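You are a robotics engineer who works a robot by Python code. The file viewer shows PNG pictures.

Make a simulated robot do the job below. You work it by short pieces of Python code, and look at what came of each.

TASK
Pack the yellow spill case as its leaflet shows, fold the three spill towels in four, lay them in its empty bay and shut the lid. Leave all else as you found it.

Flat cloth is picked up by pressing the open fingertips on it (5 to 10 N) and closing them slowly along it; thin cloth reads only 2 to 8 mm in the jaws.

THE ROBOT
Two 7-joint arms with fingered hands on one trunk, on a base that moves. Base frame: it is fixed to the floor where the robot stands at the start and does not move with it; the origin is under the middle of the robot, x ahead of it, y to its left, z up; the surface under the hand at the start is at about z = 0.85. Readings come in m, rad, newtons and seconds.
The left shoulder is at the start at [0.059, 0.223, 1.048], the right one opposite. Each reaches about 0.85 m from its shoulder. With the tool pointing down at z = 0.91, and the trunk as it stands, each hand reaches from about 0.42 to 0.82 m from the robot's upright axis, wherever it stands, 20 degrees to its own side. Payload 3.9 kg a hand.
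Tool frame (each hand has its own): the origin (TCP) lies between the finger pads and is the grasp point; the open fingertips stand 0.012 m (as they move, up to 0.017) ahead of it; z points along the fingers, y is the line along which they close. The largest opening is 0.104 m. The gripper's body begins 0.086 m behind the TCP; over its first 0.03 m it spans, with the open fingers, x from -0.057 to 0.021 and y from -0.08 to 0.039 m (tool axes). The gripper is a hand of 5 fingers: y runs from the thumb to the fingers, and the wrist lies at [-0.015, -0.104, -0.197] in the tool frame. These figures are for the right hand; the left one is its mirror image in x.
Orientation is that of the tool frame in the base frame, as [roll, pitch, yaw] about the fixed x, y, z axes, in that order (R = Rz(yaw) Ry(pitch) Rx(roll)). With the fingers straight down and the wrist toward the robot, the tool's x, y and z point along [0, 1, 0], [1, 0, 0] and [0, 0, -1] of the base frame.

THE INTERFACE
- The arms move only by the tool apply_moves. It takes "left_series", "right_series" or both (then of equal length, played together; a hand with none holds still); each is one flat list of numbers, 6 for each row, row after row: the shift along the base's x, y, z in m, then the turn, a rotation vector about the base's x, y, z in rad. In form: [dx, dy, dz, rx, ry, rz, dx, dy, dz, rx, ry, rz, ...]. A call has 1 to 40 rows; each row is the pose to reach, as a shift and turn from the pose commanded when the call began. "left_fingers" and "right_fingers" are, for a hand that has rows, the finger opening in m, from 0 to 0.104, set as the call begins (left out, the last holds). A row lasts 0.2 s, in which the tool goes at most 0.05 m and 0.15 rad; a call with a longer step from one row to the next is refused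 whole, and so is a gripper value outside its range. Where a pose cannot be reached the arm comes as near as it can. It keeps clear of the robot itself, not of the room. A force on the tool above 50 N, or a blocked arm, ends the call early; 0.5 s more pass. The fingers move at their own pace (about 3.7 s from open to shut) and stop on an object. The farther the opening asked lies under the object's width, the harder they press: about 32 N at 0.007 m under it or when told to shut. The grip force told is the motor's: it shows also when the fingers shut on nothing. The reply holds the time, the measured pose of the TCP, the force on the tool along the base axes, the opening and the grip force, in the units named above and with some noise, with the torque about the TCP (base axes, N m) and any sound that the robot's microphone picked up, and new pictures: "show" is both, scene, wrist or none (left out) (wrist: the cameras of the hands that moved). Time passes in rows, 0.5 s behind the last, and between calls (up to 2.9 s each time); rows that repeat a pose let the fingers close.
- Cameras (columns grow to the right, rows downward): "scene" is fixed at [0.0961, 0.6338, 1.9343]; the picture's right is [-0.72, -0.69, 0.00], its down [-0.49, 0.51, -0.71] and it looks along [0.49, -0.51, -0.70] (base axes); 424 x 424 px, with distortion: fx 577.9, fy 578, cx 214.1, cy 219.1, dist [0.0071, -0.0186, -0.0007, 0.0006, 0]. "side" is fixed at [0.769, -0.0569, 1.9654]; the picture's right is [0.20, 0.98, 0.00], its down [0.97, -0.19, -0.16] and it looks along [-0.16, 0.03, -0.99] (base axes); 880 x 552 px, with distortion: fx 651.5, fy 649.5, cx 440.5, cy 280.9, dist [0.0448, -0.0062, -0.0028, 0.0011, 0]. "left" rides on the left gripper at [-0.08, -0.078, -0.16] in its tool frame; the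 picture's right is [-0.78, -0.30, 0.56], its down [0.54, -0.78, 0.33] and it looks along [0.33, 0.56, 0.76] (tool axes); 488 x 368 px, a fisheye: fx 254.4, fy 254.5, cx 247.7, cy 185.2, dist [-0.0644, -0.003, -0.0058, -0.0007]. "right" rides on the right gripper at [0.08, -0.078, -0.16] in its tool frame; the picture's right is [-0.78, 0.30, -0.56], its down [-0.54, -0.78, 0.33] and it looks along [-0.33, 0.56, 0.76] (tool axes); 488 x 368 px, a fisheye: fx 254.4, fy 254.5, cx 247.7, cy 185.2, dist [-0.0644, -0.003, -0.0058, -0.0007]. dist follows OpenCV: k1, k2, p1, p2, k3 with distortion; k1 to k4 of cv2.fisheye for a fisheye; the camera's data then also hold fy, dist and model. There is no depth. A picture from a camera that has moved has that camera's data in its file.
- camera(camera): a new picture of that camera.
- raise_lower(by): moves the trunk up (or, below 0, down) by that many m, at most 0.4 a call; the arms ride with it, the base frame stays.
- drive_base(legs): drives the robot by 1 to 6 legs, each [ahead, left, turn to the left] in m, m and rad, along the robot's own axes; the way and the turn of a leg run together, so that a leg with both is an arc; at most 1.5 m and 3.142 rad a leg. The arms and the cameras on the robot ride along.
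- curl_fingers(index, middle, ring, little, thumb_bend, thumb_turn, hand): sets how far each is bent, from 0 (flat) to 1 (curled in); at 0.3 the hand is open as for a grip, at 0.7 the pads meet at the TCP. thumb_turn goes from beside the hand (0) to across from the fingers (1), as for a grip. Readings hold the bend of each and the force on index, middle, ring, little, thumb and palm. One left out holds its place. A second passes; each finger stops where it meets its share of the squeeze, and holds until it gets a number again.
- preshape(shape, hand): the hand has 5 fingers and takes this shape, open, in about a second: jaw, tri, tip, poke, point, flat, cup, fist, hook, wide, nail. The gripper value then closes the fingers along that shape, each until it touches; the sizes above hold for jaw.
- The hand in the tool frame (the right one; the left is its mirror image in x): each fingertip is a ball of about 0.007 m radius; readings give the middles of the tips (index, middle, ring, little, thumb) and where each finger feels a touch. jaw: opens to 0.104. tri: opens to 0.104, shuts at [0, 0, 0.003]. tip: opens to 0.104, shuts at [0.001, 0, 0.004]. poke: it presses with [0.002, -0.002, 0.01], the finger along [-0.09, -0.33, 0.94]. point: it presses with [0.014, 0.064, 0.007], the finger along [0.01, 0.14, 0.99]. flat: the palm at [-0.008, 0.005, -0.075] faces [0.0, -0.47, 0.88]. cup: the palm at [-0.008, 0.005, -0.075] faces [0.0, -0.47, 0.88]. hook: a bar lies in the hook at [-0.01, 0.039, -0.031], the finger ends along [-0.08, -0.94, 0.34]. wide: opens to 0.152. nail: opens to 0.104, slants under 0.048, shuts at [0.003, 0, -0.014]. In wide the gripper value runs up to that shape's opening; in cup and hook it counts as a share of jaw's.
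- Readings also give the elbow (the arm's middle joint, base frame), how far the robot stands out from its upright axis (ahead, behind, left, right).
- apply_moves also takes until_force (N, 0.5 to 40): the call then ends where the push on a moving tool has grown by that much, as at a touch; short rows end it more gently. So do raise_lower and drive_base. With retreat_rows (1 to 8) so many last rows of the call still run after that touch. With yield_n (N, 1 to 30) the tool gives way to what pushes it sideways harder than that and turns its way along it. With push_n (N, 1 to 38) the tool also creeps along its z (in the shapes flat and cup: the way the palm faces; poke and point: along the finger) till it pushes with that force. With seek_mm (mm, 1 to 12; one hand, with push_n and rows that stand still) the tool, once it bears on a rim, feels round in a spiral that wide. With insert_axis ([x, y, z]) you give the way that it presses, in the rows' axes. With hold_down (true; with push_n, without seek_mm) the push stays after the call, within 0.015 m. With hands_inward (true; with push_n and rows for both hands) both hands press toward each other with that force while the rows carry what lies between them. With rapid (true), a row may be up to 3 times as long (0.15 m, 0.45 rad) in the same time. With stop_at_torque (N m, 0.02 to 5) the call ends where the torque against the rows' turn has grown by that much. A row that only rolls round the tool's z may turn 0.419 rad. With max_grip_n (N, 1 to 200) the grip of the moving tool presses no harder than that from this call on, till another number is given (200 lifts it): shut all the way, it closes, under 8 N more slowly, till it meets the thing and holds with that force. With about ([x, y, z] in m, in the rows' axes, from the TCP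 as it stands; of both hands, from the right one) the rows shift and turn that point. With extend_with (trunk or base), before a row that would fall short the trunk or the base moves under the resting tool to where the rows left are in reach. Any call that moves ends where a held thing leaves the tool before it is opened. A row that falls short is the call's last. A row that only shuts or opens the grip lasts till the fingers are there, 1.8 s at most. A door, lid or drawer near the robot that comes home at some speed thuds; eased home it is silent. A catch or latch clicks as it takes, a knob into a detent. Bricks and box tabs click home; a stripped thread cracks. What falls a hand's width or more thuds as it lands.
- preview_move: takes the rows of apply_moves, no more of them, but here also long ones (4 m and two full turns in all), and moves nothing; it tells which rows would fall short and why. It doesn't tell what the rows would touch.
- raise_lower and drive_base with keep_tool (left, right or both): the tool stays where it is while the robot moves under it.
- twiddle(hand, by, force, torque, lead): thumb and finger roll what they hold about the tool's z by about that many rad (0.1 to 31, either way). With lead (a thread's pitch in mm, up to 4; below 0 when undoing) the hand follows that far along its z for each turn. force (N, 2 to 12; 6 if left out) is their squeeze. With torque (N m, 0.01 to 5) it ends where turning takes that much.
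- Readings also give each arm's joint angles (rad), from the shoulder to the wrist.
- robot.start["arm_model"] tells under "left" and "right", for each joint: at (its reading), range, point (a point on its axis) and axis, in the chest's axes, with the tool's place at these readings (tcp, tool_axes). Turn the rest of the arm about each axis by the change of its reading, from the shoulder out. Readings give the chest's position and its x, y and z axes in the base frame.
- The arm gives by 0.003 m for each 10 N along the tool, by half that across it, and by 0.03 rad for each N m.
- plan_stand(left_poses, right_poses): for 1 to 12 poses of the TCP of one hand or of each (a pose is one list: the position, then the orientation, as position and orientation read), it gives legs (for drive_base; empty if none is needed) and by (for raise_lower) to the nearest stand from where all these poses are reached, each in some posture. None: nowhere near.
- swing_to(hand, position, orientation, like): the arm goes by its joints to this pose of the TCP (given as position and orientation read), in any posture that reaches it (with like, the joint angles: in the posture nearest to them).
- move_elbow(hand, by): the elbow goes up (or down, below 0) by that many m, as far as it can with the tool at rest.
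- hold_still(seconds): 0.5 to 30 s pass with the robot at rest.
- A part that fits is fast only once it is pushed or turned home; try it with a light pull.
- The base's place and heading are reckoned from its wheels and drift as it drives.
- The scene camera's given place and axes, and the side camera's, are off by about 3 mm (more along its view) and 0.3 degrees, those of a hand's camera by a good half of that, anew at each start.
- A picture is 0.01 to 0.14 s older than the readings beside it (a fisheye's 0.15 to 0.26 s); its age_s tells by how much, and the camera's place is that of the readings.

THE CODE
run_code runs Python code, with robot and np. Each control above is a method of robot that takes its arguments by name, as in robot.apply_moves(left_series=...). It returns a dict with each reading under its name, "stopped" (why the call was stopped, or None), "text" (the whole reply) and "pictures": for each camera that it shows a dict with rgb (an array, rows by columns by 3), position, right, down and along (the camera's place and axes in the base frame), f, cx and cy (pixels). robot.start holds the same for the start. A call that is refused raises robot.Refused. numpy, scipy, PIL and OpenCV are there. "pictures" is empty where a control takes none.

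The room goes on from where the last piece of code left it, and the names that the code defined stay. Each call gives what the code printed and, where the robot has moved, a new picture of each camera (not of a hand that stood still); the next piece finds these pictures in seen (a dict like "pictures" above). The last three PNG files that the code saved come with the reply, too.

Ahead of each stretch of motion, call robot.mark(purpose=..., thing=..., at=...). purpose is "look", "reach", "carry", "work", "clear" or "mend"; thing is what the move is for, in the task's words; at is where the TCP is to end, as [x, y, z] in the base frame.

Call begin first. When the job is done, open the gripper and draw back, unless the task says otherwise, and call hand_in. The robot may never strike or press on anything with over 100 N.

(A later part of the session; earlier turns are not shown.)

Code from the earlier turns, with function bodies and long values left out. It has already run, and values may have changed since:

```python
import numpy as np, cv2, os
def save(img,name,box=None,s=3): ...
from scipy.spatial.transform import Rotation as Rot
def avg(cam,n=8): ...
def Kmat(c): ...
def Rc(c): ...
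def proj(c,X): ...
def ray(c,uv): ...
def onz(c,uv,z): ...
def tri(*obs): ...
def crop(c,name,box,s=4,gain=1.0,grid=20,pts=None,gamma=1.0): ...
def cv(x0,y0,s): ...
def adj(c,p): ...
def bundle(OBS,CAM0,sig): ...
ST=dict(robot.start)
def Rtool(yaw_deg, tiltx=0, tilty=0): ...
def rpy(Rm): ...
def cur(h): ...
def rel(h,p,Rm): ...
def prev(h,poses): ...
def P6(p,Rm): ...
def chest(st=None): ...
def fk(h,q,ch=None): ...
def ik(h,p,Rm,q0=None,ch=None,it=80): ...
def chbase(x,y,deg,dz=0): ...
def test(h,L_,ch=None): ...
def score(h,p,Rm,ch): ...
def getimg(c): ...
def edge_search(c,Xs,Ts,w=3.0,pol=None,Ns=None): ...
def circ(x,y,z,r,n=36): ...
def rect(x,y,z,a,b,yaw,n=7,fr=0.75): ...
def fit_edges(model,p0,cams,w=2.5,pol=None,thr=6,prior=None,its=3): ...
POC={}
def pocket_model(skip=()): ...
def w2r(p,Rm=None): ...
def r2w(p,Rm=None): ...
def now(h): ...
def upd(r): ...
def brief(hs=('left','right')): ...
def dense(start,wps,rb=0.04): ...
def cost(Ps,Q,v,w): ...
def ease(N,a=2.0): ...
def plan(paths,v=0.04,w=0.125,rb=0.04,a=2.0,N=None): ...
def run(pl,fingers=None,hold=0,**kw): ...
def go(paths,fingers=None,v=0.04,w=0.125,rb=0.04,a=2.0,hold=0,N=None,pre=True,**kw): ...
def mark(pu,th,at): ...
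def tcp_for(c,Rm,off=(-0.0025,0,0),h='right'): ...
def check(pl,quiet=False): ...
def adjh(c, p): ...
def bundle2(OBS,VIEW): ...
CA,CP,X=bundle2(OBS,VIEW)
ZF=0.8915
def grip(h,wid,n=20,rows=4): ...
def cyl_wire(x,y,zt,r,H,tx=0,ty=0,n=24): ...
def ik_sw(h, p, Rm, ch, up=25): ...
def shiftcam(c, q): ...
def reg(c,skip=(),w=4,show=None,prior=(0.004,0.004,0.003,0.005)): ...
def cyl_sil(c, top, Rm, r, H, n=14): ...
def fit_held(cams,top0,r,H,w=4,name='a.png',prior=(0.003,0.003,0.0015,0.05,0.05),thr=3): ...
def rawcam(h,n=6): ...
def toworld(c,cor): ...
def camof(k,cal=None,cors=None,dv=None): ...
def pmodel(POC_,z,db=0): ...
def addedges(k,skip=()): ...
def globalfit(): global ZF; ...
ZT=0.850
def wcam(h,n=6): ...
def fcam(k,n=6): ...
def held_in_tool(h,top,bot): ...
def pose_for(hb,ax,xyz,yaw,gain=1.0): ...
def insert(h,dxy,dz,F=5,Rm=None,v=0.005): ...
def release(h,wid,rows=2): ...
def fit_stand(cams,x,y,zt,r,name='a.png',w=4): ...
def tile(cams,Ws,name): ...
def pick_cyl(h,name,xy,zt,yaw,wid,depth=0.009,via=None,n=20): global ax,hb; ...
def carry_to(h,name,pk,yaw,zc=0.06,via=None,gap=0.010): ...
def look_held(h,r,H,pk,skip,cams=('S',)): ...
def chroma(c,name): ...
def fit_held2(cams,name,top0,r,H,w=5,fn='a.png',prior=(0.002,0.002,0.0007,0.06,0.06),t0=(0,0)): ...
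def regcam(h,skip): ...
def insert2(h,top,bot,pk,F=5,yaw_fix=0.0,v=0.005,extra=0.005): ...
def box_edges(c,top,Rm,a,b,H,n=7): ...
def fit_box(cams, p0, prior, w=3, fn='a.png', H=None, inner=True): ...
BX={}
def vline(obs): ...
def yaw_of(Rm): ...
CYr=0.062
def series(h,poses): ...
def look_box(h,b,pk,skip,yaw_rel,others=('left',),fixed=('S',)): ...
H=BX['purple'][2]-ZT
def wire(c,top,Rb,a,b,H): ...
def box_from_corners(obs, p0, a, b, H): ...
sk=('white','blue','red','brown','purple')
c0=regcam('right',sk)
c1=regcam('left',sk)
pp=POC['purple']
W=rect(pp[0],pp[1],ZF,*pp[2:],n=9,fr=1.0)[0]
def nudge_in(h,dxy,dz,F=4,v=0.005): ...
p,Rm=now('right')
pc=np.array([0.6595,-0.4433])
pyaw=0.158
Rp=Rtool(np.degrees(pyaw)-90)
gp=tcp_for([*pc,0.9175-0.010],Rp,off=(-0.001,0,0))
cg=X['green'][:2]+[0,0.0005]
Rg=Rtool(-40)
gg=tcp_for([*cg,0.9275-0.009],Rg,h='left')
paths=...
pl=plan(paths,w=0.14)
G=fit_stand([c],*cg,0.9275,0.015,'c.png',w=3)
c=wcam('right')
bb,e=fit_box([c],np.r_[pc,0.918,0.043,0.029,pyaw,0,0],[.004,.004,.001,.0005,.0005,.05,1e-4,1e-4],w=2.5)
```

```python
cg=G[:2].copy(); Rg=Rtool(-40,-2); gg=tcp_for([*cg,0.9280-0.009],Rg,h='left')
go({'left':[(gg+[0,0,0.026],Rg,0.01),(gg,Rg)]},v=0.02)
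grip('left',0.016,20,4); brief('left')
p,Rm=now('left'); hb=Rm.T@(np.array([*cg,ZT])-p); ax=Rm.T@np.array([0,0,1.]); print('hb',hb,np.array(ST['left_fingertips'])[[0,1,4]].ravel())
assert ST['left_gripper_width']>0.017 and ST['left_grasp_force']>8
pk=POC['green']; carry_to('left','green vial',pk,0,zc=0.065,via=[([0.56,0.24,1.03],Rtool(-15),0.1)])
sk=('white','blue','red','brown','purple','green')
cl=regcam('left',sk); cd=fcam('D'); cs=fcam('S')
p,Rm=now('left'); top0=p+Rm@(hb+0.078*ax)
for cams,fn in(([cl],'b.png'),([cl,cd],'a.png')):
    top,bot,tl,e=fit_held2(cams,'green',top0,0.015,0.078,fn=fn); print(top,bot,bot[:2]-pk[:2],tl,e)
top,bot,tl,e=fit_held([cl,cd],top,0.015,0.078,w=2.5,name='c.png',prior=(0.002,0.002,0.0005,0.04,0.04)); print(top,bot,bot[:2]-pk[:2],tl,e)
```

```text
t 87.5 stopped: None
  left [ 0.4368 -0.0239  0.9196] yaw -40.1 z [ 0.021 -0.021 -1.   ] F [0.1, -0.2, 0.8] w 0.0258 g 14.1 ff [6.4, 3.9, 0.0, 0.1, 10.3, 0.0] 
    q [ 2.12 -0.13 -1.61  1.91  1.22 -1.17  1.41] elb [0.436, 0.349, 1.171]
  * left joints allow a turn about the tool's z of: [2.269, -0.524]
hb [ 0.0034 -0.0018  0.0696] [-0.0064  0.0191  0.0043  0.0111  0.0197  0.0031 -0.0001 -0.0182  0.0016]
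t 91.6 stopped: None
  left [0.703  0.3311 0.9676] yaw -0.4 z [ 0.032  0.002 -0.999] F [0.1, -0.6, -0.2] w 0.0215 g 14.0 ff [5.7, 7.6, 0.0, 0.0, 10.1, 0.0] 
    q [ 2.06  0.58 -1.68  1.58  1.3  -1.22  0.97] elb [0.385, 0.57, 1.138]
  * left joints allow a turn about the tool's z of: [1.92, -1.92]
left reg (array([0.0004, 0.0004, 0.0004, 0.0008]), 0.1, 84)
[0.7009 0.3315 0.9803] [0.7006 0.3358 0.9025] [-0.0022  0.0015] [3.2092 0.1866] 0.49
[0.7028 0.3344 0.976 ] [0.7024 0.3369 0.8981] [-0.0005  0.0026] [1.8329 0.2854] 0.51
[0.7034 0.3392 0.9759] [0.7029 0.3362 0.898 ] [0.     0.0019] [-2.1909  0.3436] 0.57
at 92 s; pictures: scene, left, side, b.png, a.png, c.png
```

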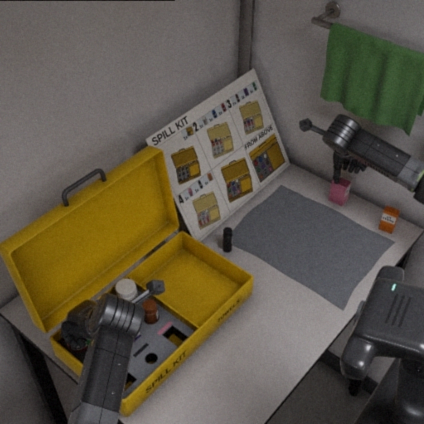

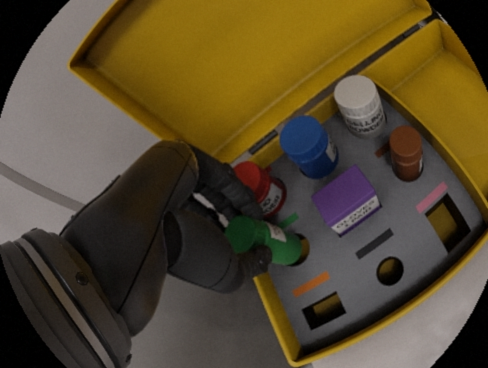

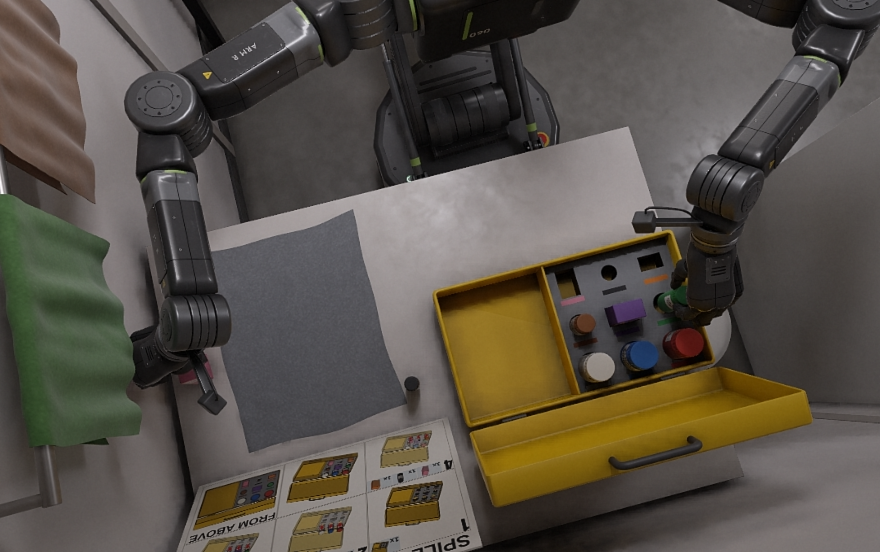

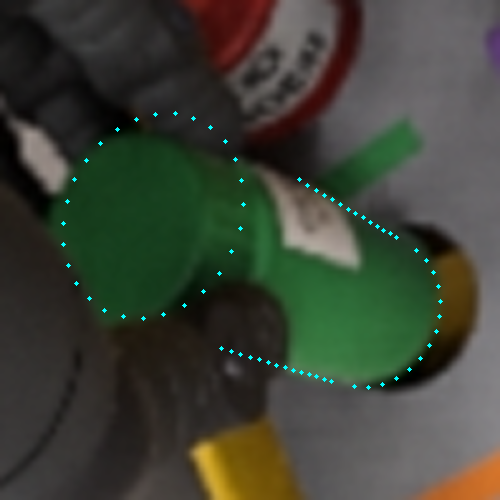

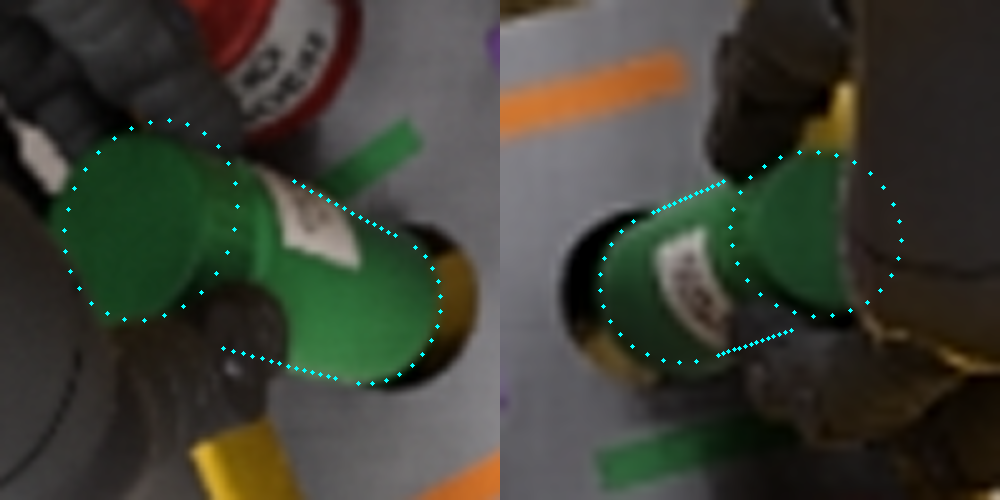

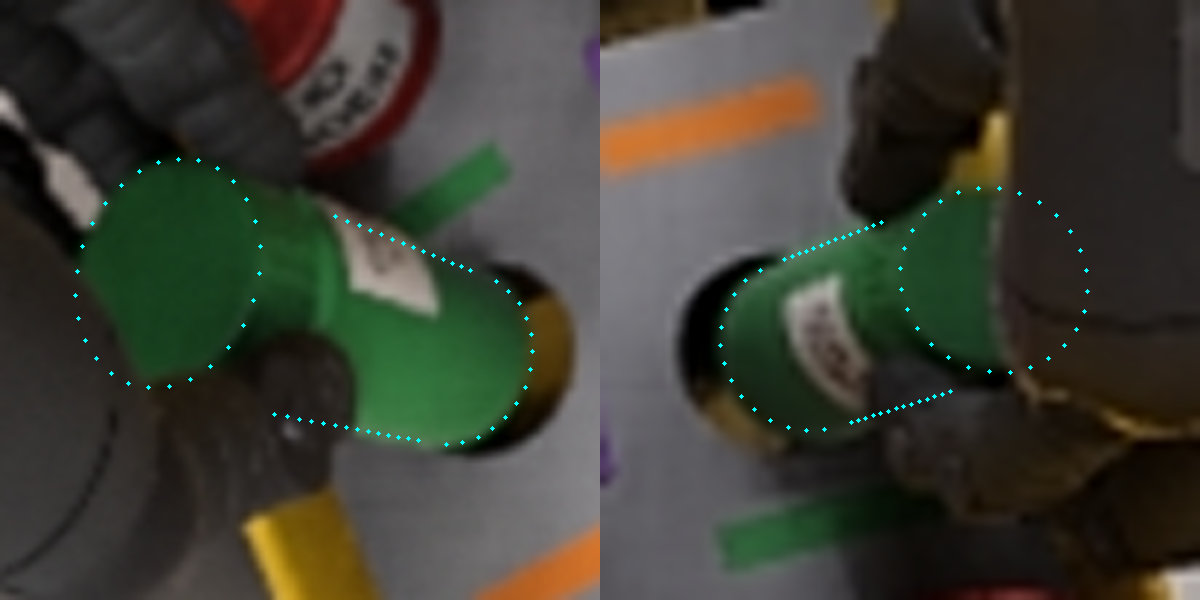

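```python
zb=insert2('left',top+[0,-0.0005,0],bot+[0.0003,0,0],pk,F=4)
```

```text
t 94.3 stopped: stopped in row 10 (left hand): the force on the tool changed by as much as was asked; the commanded pose now lies on the row's line, as far along as the tool got
  left [0.703  0.3274 0.927 ] yaw -0.3 z [ 0.034  0.037 -0.999] F [0.2, -0.3, 1.6] w 0.022 g 18.2 ff [8.2, 8.8, 0.0, 0.0, 13.1, 0.0] 
    q [ 2.    0.57 -1.71  1.62  1.2  -1.2   1.03] elb [0.392, 0.567, 1.12]
  * left joints allow a turn about the tool's z of: [1.92, -2.094]
  * stopped in row 10 (left hand): the force on the tool changed by as much as was asked; the commanded pose now lies on the row's line, as far along as the tool got
foot z 0.8575799303387547
at 94 s; pictures: scene, left, side
```

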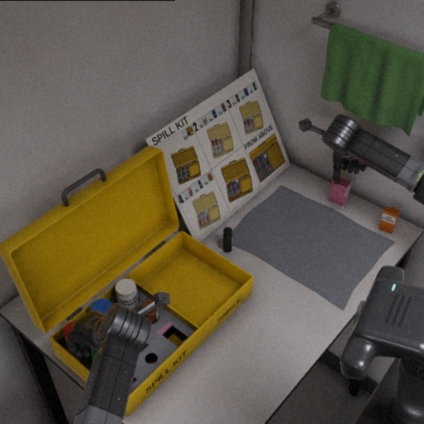

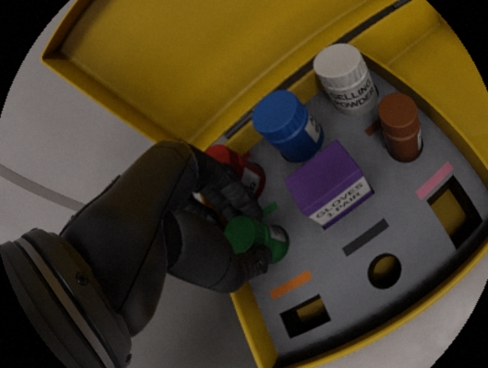

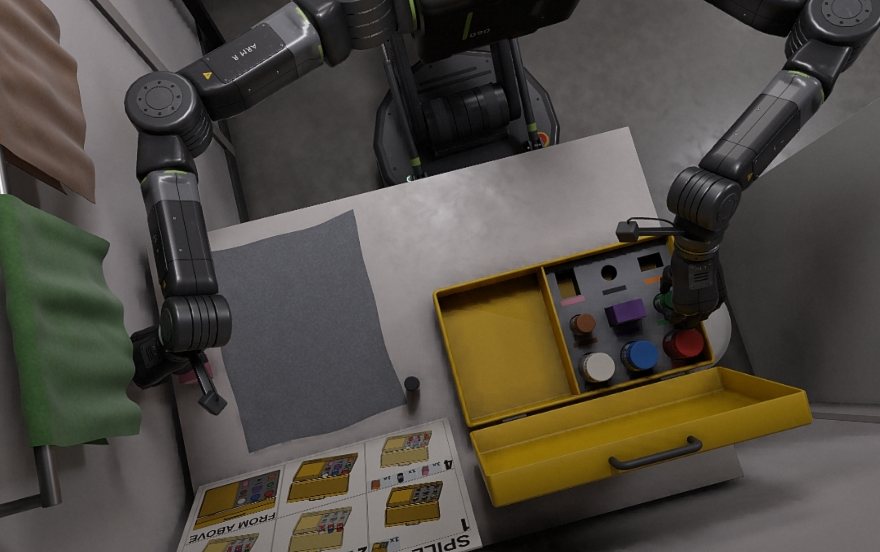

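```python
p,Rm=now('left'); parkL=np.array([0.57,0.50,1.07])
mark('clear','green vial',parkL)
release('left',0.040)
pc=np.array([0.6589,-0.4436]); pyaw=0.159; Rp=Rtool(np.degrees(pyaw)-90); gp=tcp_for([*pc,0.9185-0.008],Rp,off=(-0.001,0,0))
mark('reach','pink box',gp)
go({'left':[(p+[0,0,0.06],Rm,0.03),(parkL,Rtool(-5))],'right':[(gp+[0,0,0.025],Rp,0.01),(gp,Rp)]},v=0.036)
grip('right',0.016,20,4); brief()
p,Rm=now('right'); hb=Rm.T@(np.array([*pc,ZT])-p); ax=Rm.T@np.array([0,0,1.]); print('hb',hb,np.array(ST['right_fingertips']))
dyaw=pyaw-yaw_of(Rm)
assert ST['right_gripper_width']>0.02 and ST['right_grasp_force']>8
pk=POC['pink']; yw=np.degrees(CYr+np.pi-dyaw); print(yw)
pe,Re=pose_for(hb,ax,[pk[0],pk[1],ZF+0.007],yw)
paths={'right':[(p+[0,0.003,0.05],Rm,0.025),(p+[-0.01,0.09,0.105],Rtool(-60),0.06),([0.61,-0.06,1.025],Rtool(20),0.1),(pe+[0,0,0.055],Re,0.04),(pe,Re)]}
mark('carry','pink box',pe-[0,0,0.04])
go(paths,w=0.14); brief('right')
sk=('white','blue','red','brown','purple','green','pink')
def show_box(h,b,pk,sk,dyaw,others=('left',)):
    global cams,top0,H,CROPS
    H=b[2]-ZT; cams=[regcam(h,sk)]+[regcam(o,sk) for o in others]+[fcam('S')]
    p,Rm=now(h); top0=p+Rm@(hb+H*ax); Rb=Rot.from_euler('z',yaw_of(Rm)+dyaw).as_matrix(); CROPS=[]
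    W=rect(pk[0],pk[1],ZF,*pk[2:],n=7,fr=1.0)[0]
    for c,fn,hw in zip(cams,('a.png','b.png','c.png'),(52,42,25)):
        u=proj(c,top0-[0,0,0.04])[0].astype(int); x0,y0=max(0,u[0]-hw),max(0,u[1]-hw); s=int(1000/(2*hw))
        crop(c,fn,(x0,y0,x0+2*hw,y0+2*hw),s,1.4,10,pts=proj(c,np.concatenate([wire(c,top0,Rb,b[3],b[4],H),W]))); CROPS.append(cv(x0,y0,s))
    print('expected bottom',p+Rm@hb)
BX['pink'][2]=0.9185
show_box('right',BX['pink'],pk,sk,dyaw)
```

```text
t 99.8 stopped: None
  left [0.5707 0.4999 1.0702] yaw -5.1 z [ 0.001 -0.004 -1.   ] F [0.0, -0.1, 0.1] w 0.0412 g 0.0 ff [0.0, 0.1, 0.0, 0.1, 0.0, 0.1] 
    q [ 2.26  1.12 -1.51  1.8   1.6  -1.46  0.53] elb [0.242, 0.678, 1.131]
  right [ 0.6599 -0.4433  0.9104] yaw -81.0 z [-0.002  0.001 -1.   ] F [0.1, -0.2, 0.1] w 0.0241 g 20.4 ff [10.4, 6.2, 2.2, 0.0, 17.6, 0.0] 
    q [ 2.13  1.25 -1.92  1.27  1.04 -1.59  1.5 ] elb [0.327, -0.355, 1.09]
  * right joints allow a turn about the tool's z of: [0.873, -2.094]
hb [-0.0009  0.0002  0.0604] [[ 0.0071  0.02    0.004 ]
 [-0.0104  0.0199  0.0038]
 [-0.0282  0.0166 -0.0001]
 [-0.0427  0.0164 -0.0119]
 [ 0.0005 -0.019   0.0018]]
93.4059298748119
t 106.2 stopped: None
  right [0.6382 0.186  0.9564] yaw 93.6 z [ 0.002  0.004 -1.   ] F [0.0, -0.3, -0.3] w 0.0241 g 14.0 ff [7.3, 4.2, 4.2, 0.0, 12.4, 0.1] 
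    q [ 1.92  0.48 -1.51  1.39  2.07 -1.2  -0.64] elb [0.488, -0.165, 1.102]
  * right joints allow a turn about the tool's z of: [3.491, -1.222]
right reg (array([-0.002 , -0.0007,  0.0017,  0.0003]), 0.3, 56)
left reg (array([-0.0009,  0.0008,  0.0004, -0.0005]), 0.1, 56)
expected bottom [0.6392 0.1865 0.896 ]
at 106 s; pictures: scene, right, left, side, a.png, b.png, c.png
```

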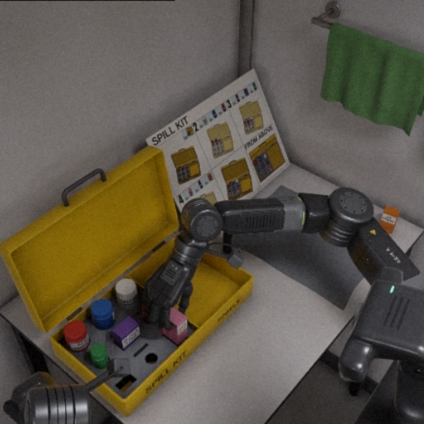

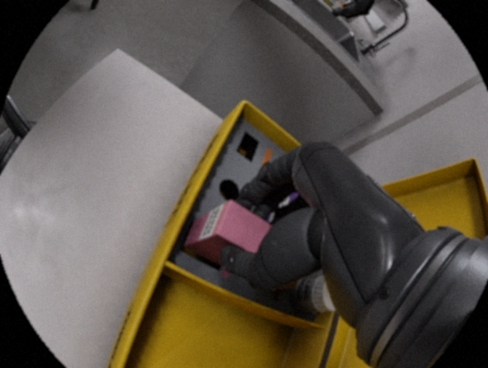

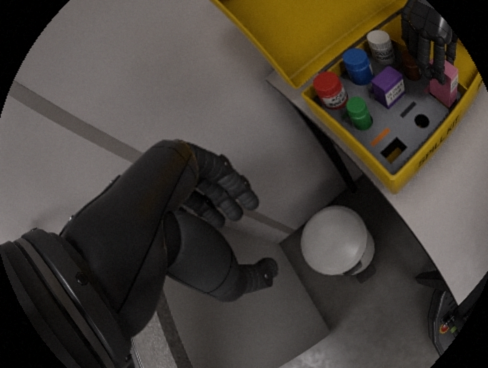

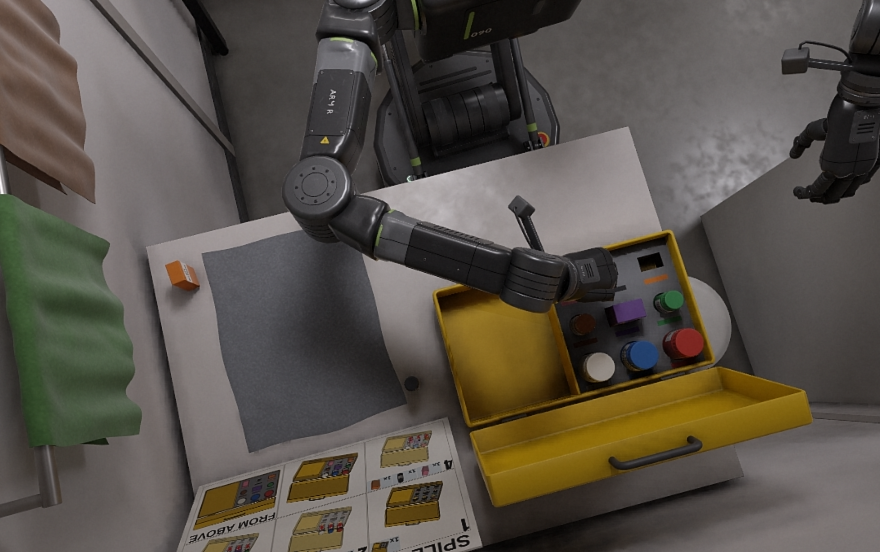

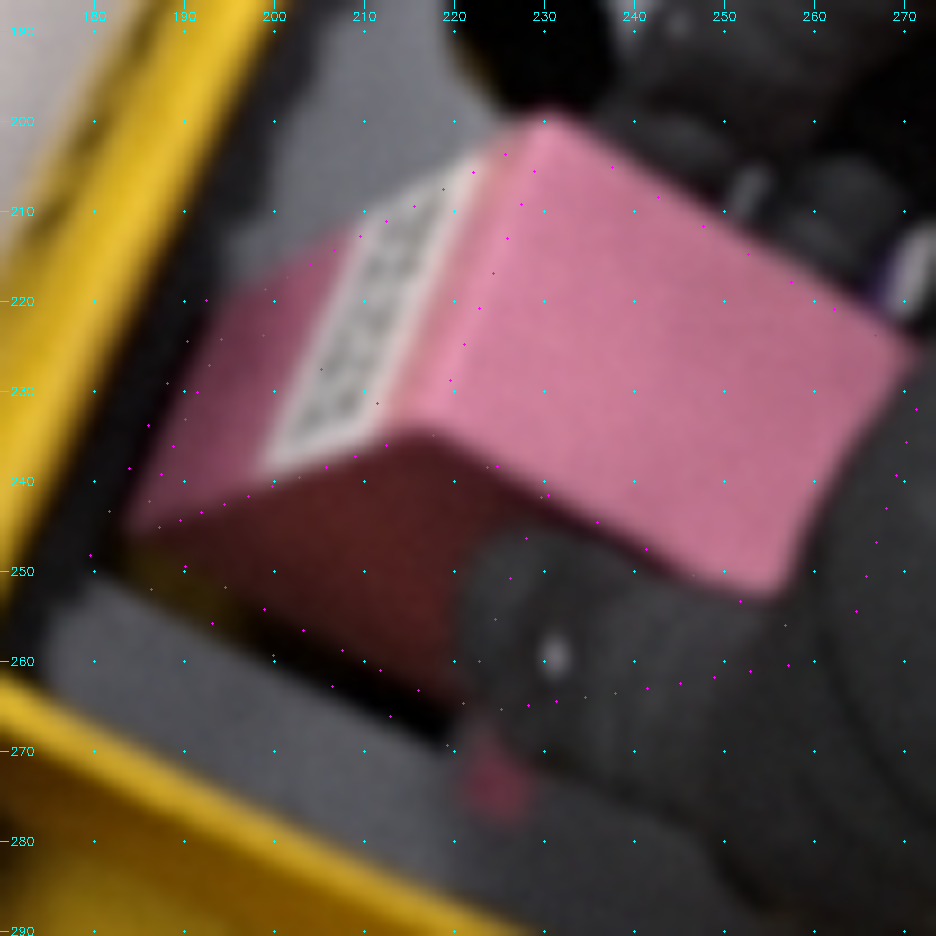

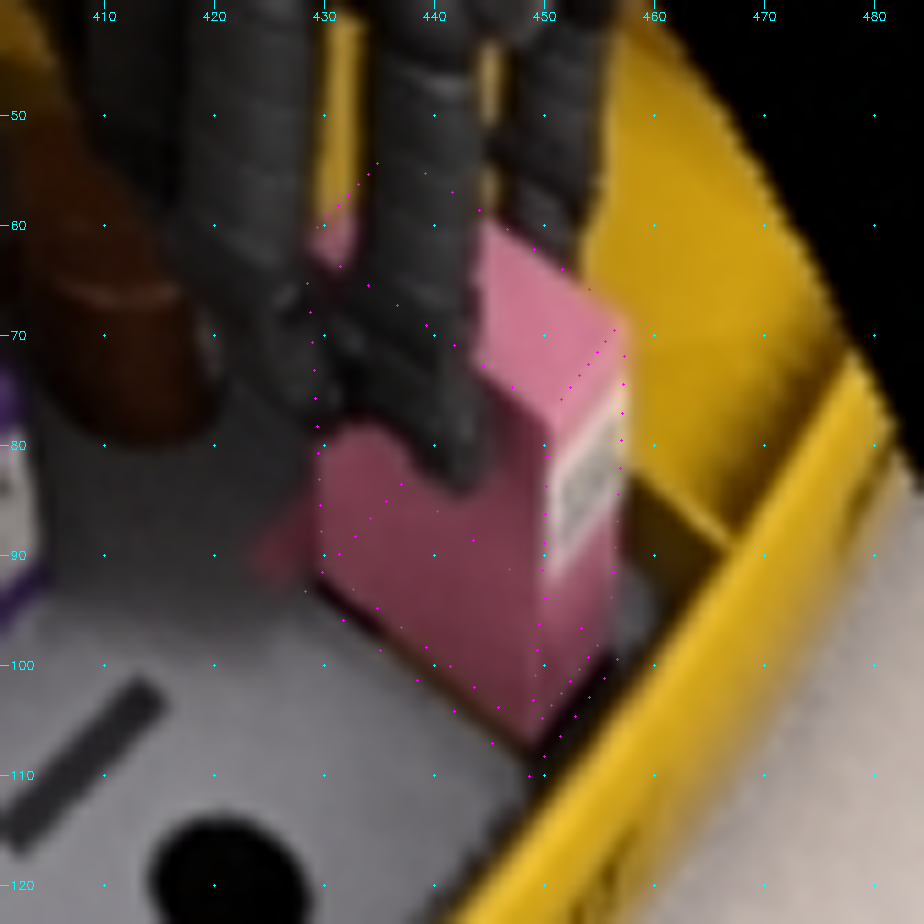

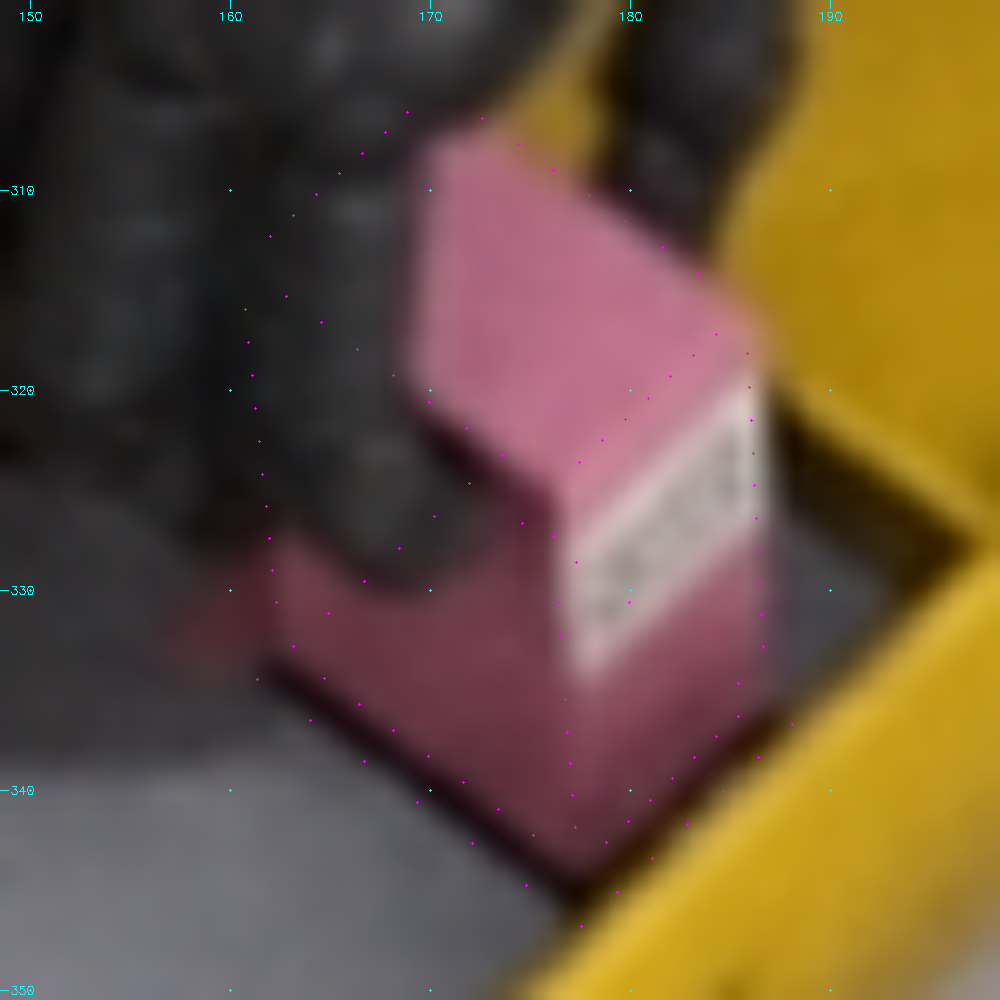

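```python
a_,b_,c_=CROPS; c0,c1,c2=cams
obs=[(c0,a_(545,100),(-1,1,1)),(c0,a_(425,425),(-1,-1,1)),(c0,a_(122,537),(-1,-1,0)),(c0,a_(222,300),(-1,1,0)),
(c1,b_(550,420),(-1,1,1)),(c1,b_(630,323),(-1,-1,1)),(c1,b_(535,748),(-1,1,0)),(c1,b_(316,578),(1,1,0)),(c1,b_(614,648),(-1,-1,0)),
(c2,c_(558,492),(-1,1,1)),(c2,c_(768,325),(-1,-1,1)),(c2,c_(582,878),(-1,1,0)),(c2,c_(277,657),(1,1,0))]
q,bot=box_from_corners(obs,np.r_[top0,CYr,0,0],0.043,0.029,H); print(q,bot,bot[:2]-pk[:2],np.degrees(q[3:]))
assert np.linalg.norm(bot[:2]-pk[:2])<0.003
bot=np.r_[0.5*(bot[:2]+np.array([0.6388,0.1868])),0.896]
zb=insert2('right',bot+[0,0,H],bot,pk,F=4)
```

```text
res [-0.7  1.8  0.  -1.1  0.5 -0.9  0.3 -0.3  0.5  0.4 -0.3 -0.1  0.1 -0.6  1.  -0.1 -0.3 -1.1 -0.1  0.5 -1.1 -0.4  0.3  0.1  0.4  0.3]
[ 0.638   0.1871  0.9642  0.0855 -0.0037  0.0022] [0.6379 0.1869 0.8958] [-0.0019  0.001 ] [ 4.9007 -0.2098  0.1238]
t 109.0 stopped: stopped in row 10 (right hand): the force on the tool changed by as much as was asked; the commanded pose now lies on the row's line, as far along as the tool got
  right [0.64   0.1849 0.9162] yaw 93.4 z [ 0.002  0.004 -1.   ] F [0.4, 0.0, 0.9] w 0.0244 g 17.0 ff [8.9, 4.9, 4.0, 0.0, 14.8, 0.0] 
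    q [ 1.84  0.49 -1.52  1.42  2.02 -1.15 -0.66] elb [0.49, -0.17, 1.079]
  * right joints allow a turn about the tool's z of: [3.665, -1.222]
  * stopped in row 10 (right hand): the force on the tool changed by as much as was asked; the commanded pose now lies on the row's line, as far along as the tool got
foot z 0.8558
at 109 s; pictures: scene, right, side
```

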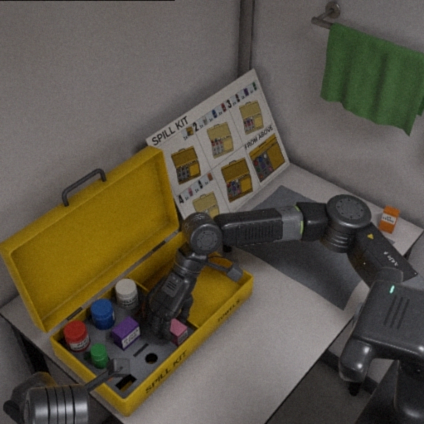

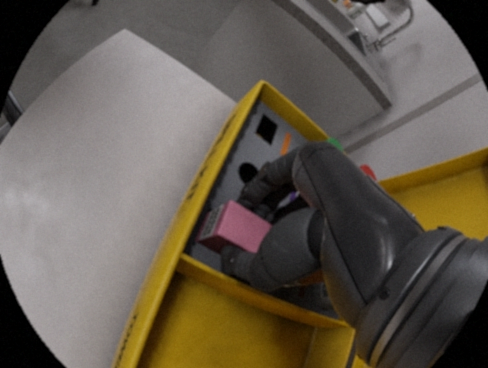

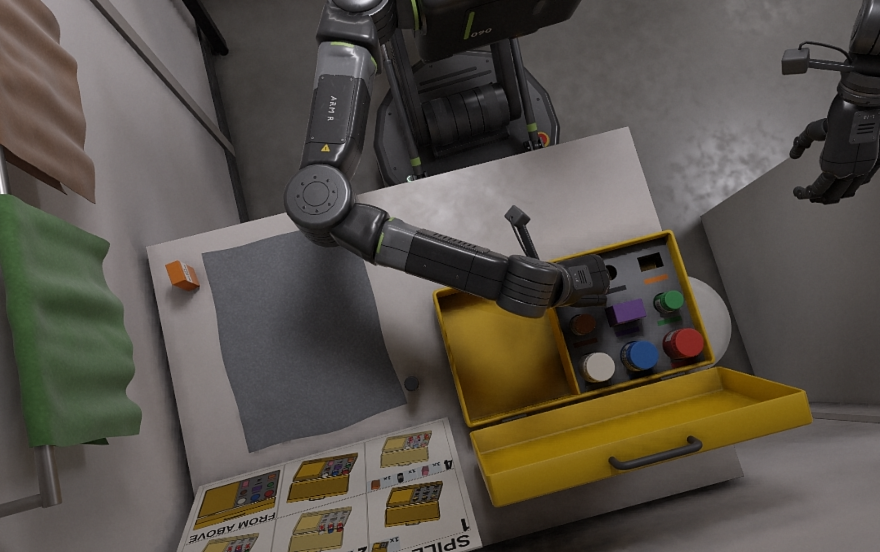

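```python
p,Rm=now('right')
mark('clear','pink box',p+[0,0,0.05])
release('right',0.037)
ck=X['black'][:2]+[-0.0005,0.001]; Rk=Rtool(25,-2); gk=tcp_for([*ck,0.9216-0.009],Rk)
mark('reach','black vial',gk)
go({'right':[(p+[0,0,0.06],Rm,0.03),(gk+[0,0,0.075],Rk,0.04),(gk+[0,0,0.032],Rk)]},{'right':0.040},w=0.14); brief('right')
c=wcam('right'); K=fit_stand([c],*ck,0.9216,0.011,'c.png',w=3); print(K,ck)
```

```text
t 114.0 stopped: None
  right [ 0.7521 -0.0966  0.9451] yaw 25.1 z [ 0.028  0.015 -0.999] F [0.2, -0.3, -0.1] w 0.04 g 0.0 ff [0.0, 0.0, 0.1, 0.0, 0.1, 0.0] 
    q [ 2.01  0.99 -1.69  1.46  1.61 -1.02  0.16] elb [0.396, -0.306, 1.102]
  * right joints allow a turn about the tool's z of: [2.618, -1.396]
[ 0.754  -0.0992  0.9211  0.011 ] [ 0.7526 -0.0984]
at 114 s; pictures: scene, right, side, c.png
```

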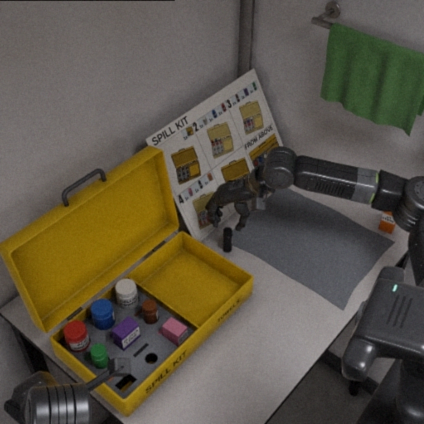

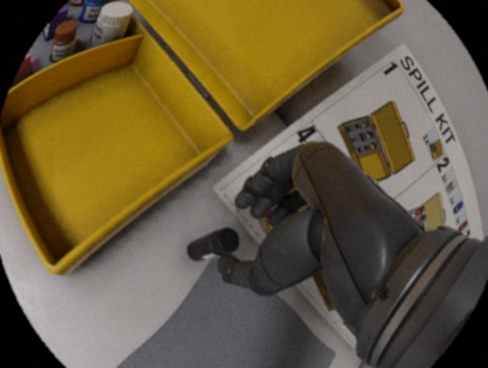

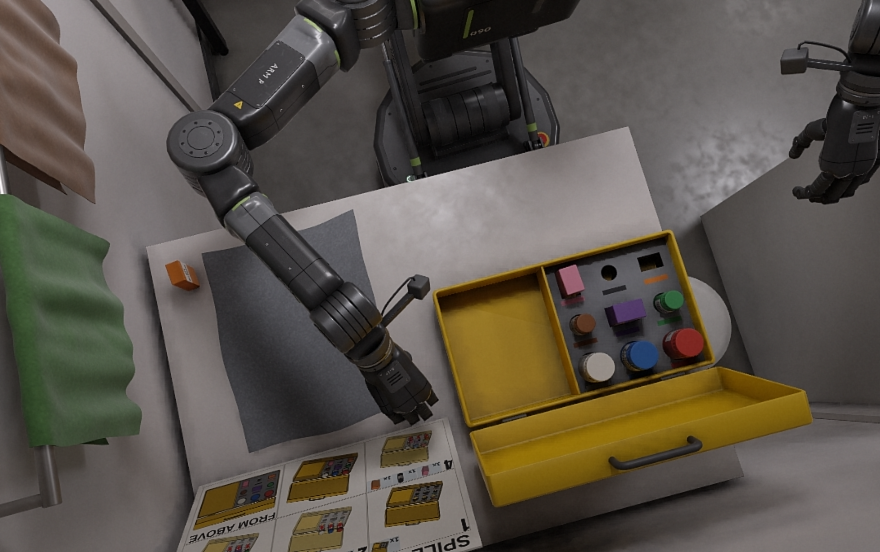

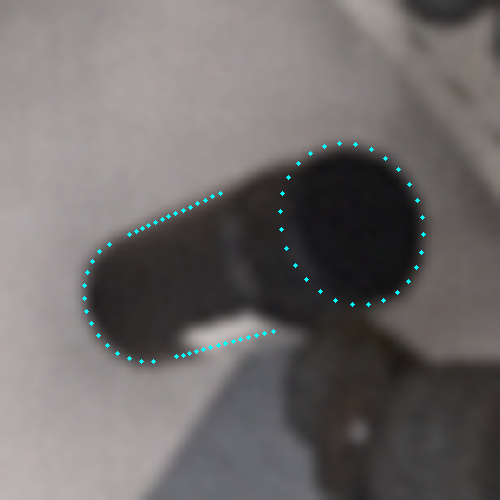

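```python
ck=K[:2].copy(); gk=tcp_for([*ck,0.9213-0.009],Rk,off=(-0.002,0,0))
go({'right':[(gk+[0,0,0.02],Rk,0.01),(gk,Rk)]},v=0.02)
grip('right',0.008,18,4); brief('right')
p,Rm=now('right'); hb=Rm.T@(np.array([*ck,ZT])-p); ax=Rm.T@np.array([0,0,1.]); print('hb',hb,np.array(ST['right_fingertips'])[[0,1,4]].ravel())
assert ST['right_gripper_width']>0.010 and ST['right_grasp_force']>7
pk=POC['black']; pe,Re=pose_for(hb,ax,[pk[0],pk[1],ZF+0.026],25); mark('carry','black vial',pe-[0,0,0.058])
go({'right':[(np.r_[p[:2],1.02],Rm,0.05),(np.r_[pe[:2],1.02],Re,0.035),(pe,Re)]}); brief('right')
sk=('white','blue','red','brown','purple','green','pink','black')
cr=wcam('right'); cl=wcam('left'); cs=fcam('S')
print(reg(cr,sk),reg(cl,sk))
p,Rm=now('right'); top0=p+Rm@(hb+0.0713*ax)
for cams,fn in(([cr],'b.png'),([cr,cl,cs],'a.png')):
    top,bot,tl,e=fit_held(cams,top0,0.011,0.0713,w=4,name=fn,prior=(0.002,0.002,0.0005,0.05,0.05)); print(top,bot,bot[:2]-pk[:2],tl,e)
crop(cr,'c.png',(60,80,340,368),4,1.3,0,pts=proj(cr,pocket_model()[0]))
```

```text
t 116.9 stopped: None
  right [ 0.7527 -0.0968  0.9127] yaw 24.7 z [ 0.027  0.017 -0.999] F [0.2, -0.3, 0.7] w 0.0128 g 17.7 ff [9.0, 6.2, 0.1, 0.0, 14.2, 0.0] 
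    q [ 1.95  1.   -1.7   1.49  1.56 -0.96  0.19] elb [0.395, -0.308, 1.089]
  * right joints allow a turn about the tool's z of: [2.618, -1.396]
hb [-0.003  -0.0018  0.0627] [ 0.0074  0.0113  0.0041 -0.0104  0.0155  0.0038 -0.0005 -0.0158  0.0028]
t 121.1 stopped: None
  right [0.6346 0.2597 0.9768] yaw 25.1 z [ 0.031  0.019 -0.999] F [0.5, -0.5, -0.3] w 0.0133 g 12.0 ff [7.1, 5.7, 0.0, 0.1, 10.8, 0.0] 
    q [ 2.17  0.27 -1.72  1.64  1.37 -1.17  1.14] elb [0.479, -0.101, 1.18]
  * right joints allow a turn about the tool's z of: [1.745, -2.094]
(array([-0.0028,  0.0001,  0.0035, -0.0001]), 0.09, 28) (array([-0.0023,  0.0016,  0.0034, -0.0002]), 0.1, 28)
[0.6383 0.2564 0.9851] [0.6354 0.2562 0.9139] [ 0.     -0.0016] [-0.129   2.3172] 0.38
[0.6386 0.2563 0.9841] [0.6355 0.2561 0.9129] [ 0.0001 -0.0017] [-0.1491  2.5031] 0.32
at 121 s; pictures: scene, right, side, b.png, a.png, c.png
```

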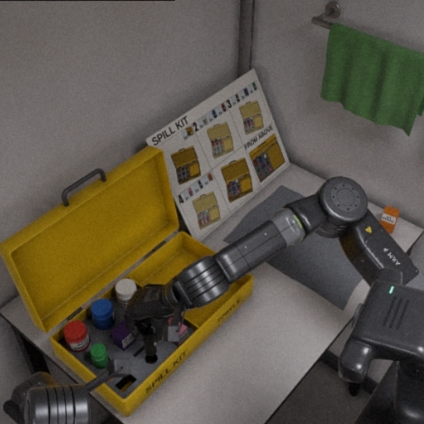

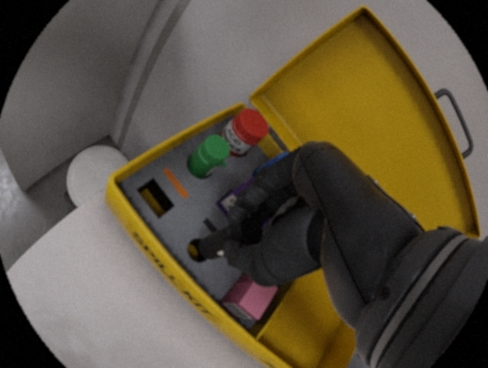

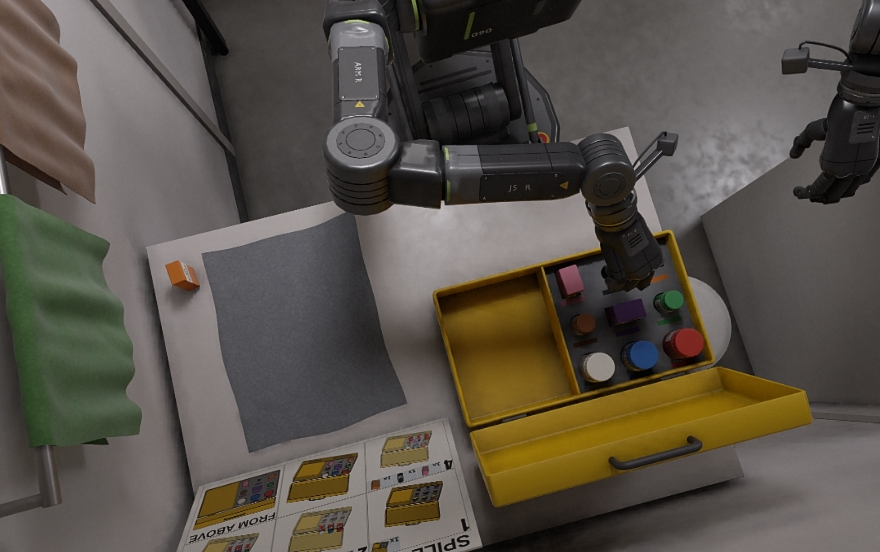

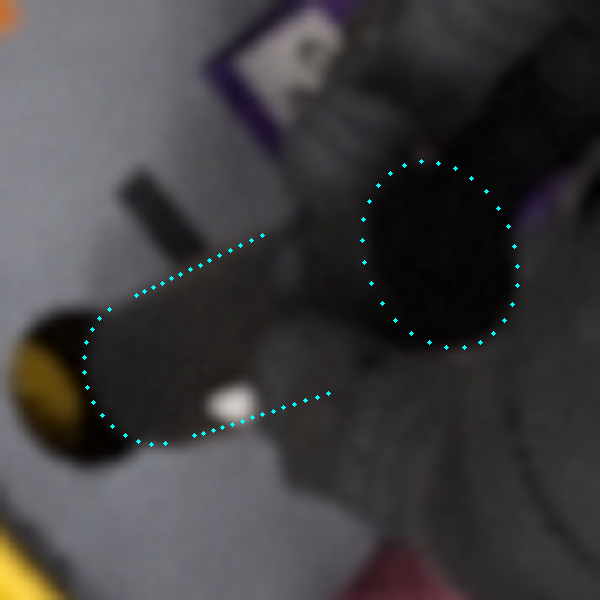

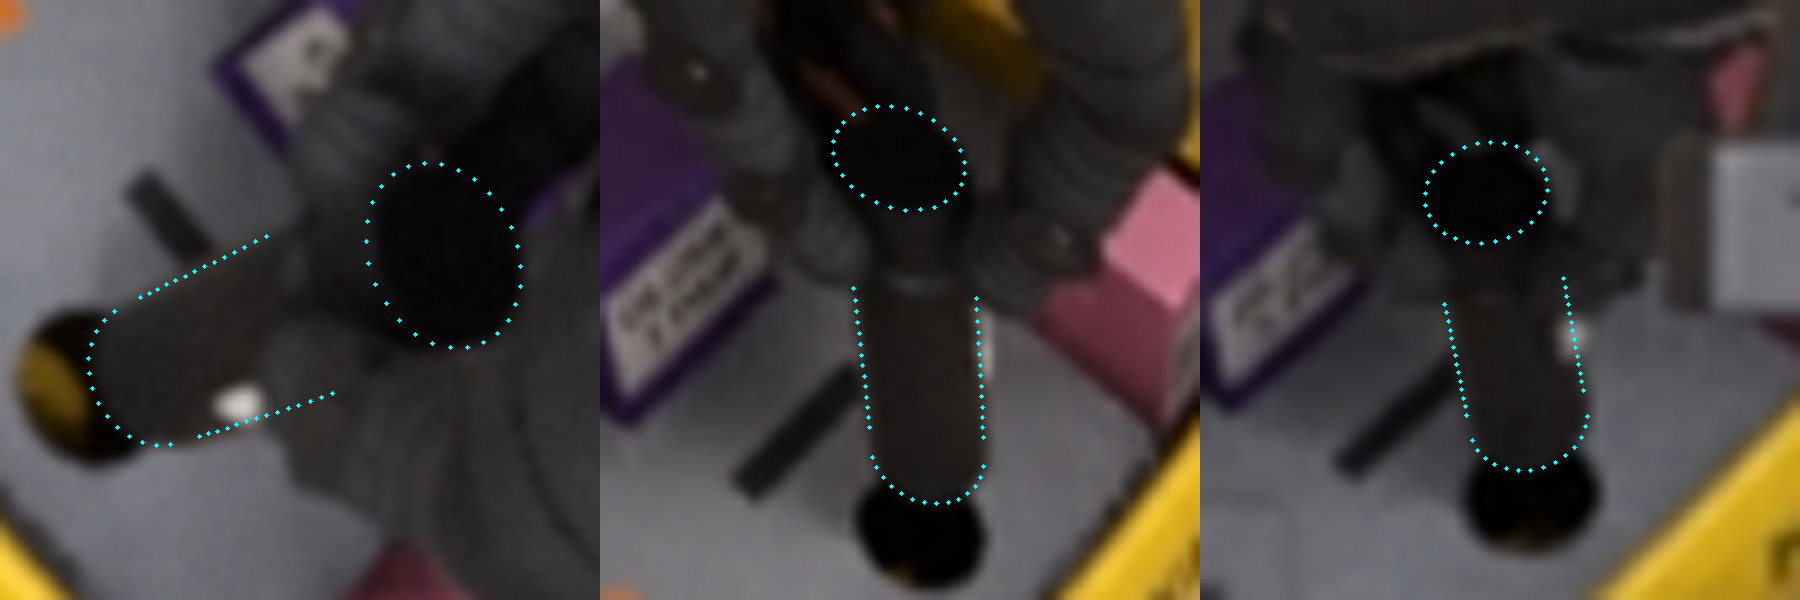

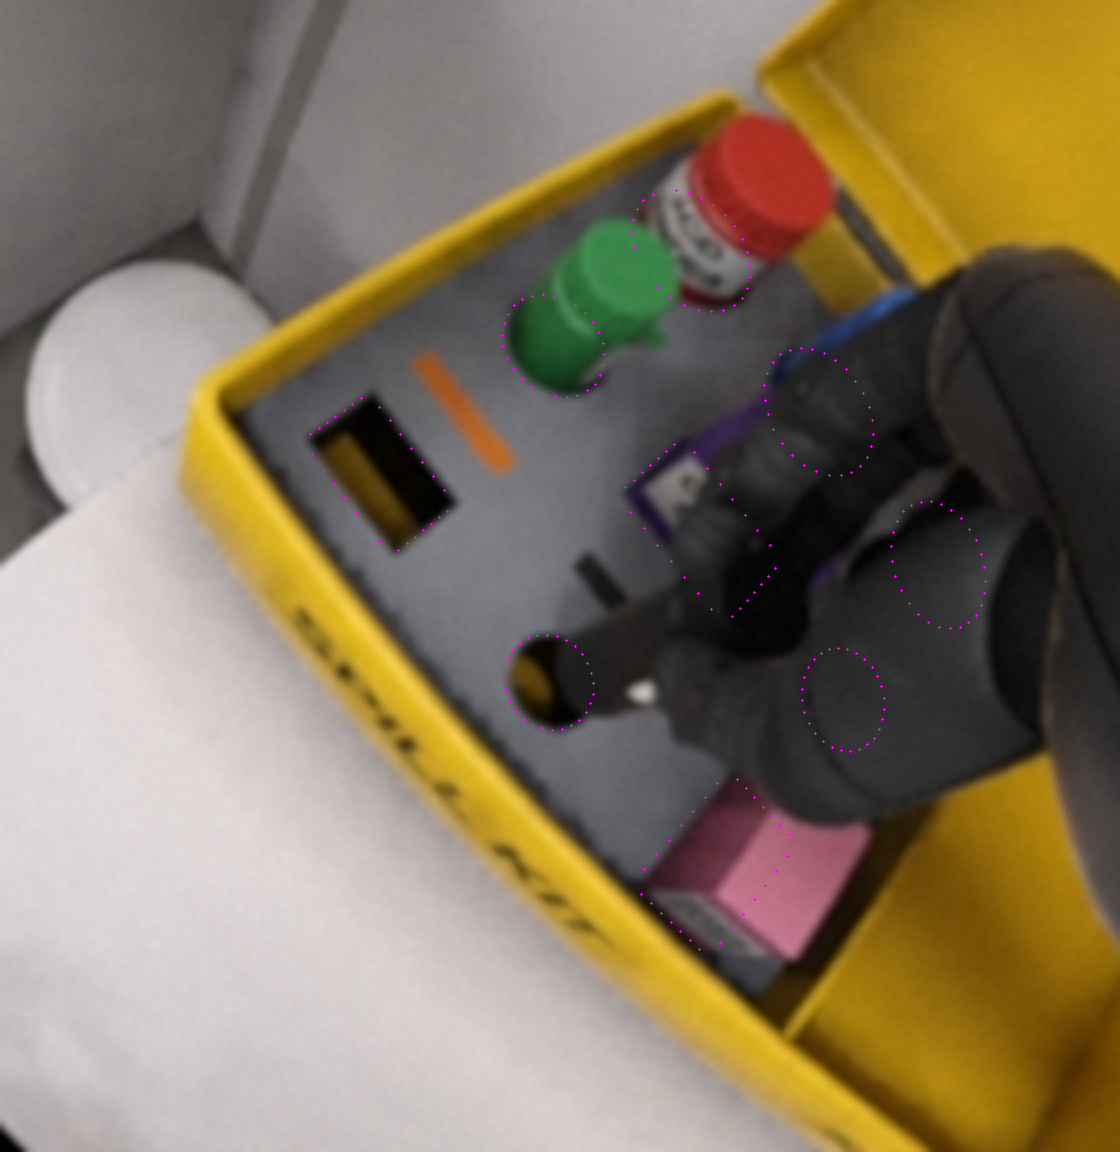

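```python
zb=insert2('right',top+[-0.0007,0,0],bot+[-0.0006,0,0],pk,F=4)
```

```text
t 124.6 stopped: stopped in row 13 (right hand): the force on the tool changed by as much as was asked; the commanded pose now lies on the row's line, as far along as the tool got
  right [0.6323 0.2616 0.9183] yaw 25.1 z [ 0.07   0.015 -0.997] F [-0.4, -0.3, 1.5] w 0.0139 g 17.1 ff [10.9, 7.6, 0.1, 0.0, 15.2, 0.0] 
    q [ 2.1   0.26 -1.8   1.73  1.19 -1.12  1.28] elb [0.489, -0.099, 1.155]
  * right joints allow a turn about the tool's z of: [1.92, -2.443]
  * stopped in row 13 (right hand): the force on the tool changed by as much as was asked; the commanded pose now lies on the row's line, as far along as the tool got
foot z 0.8544421211808676
at 125 s; pictures: scene, right, side
```

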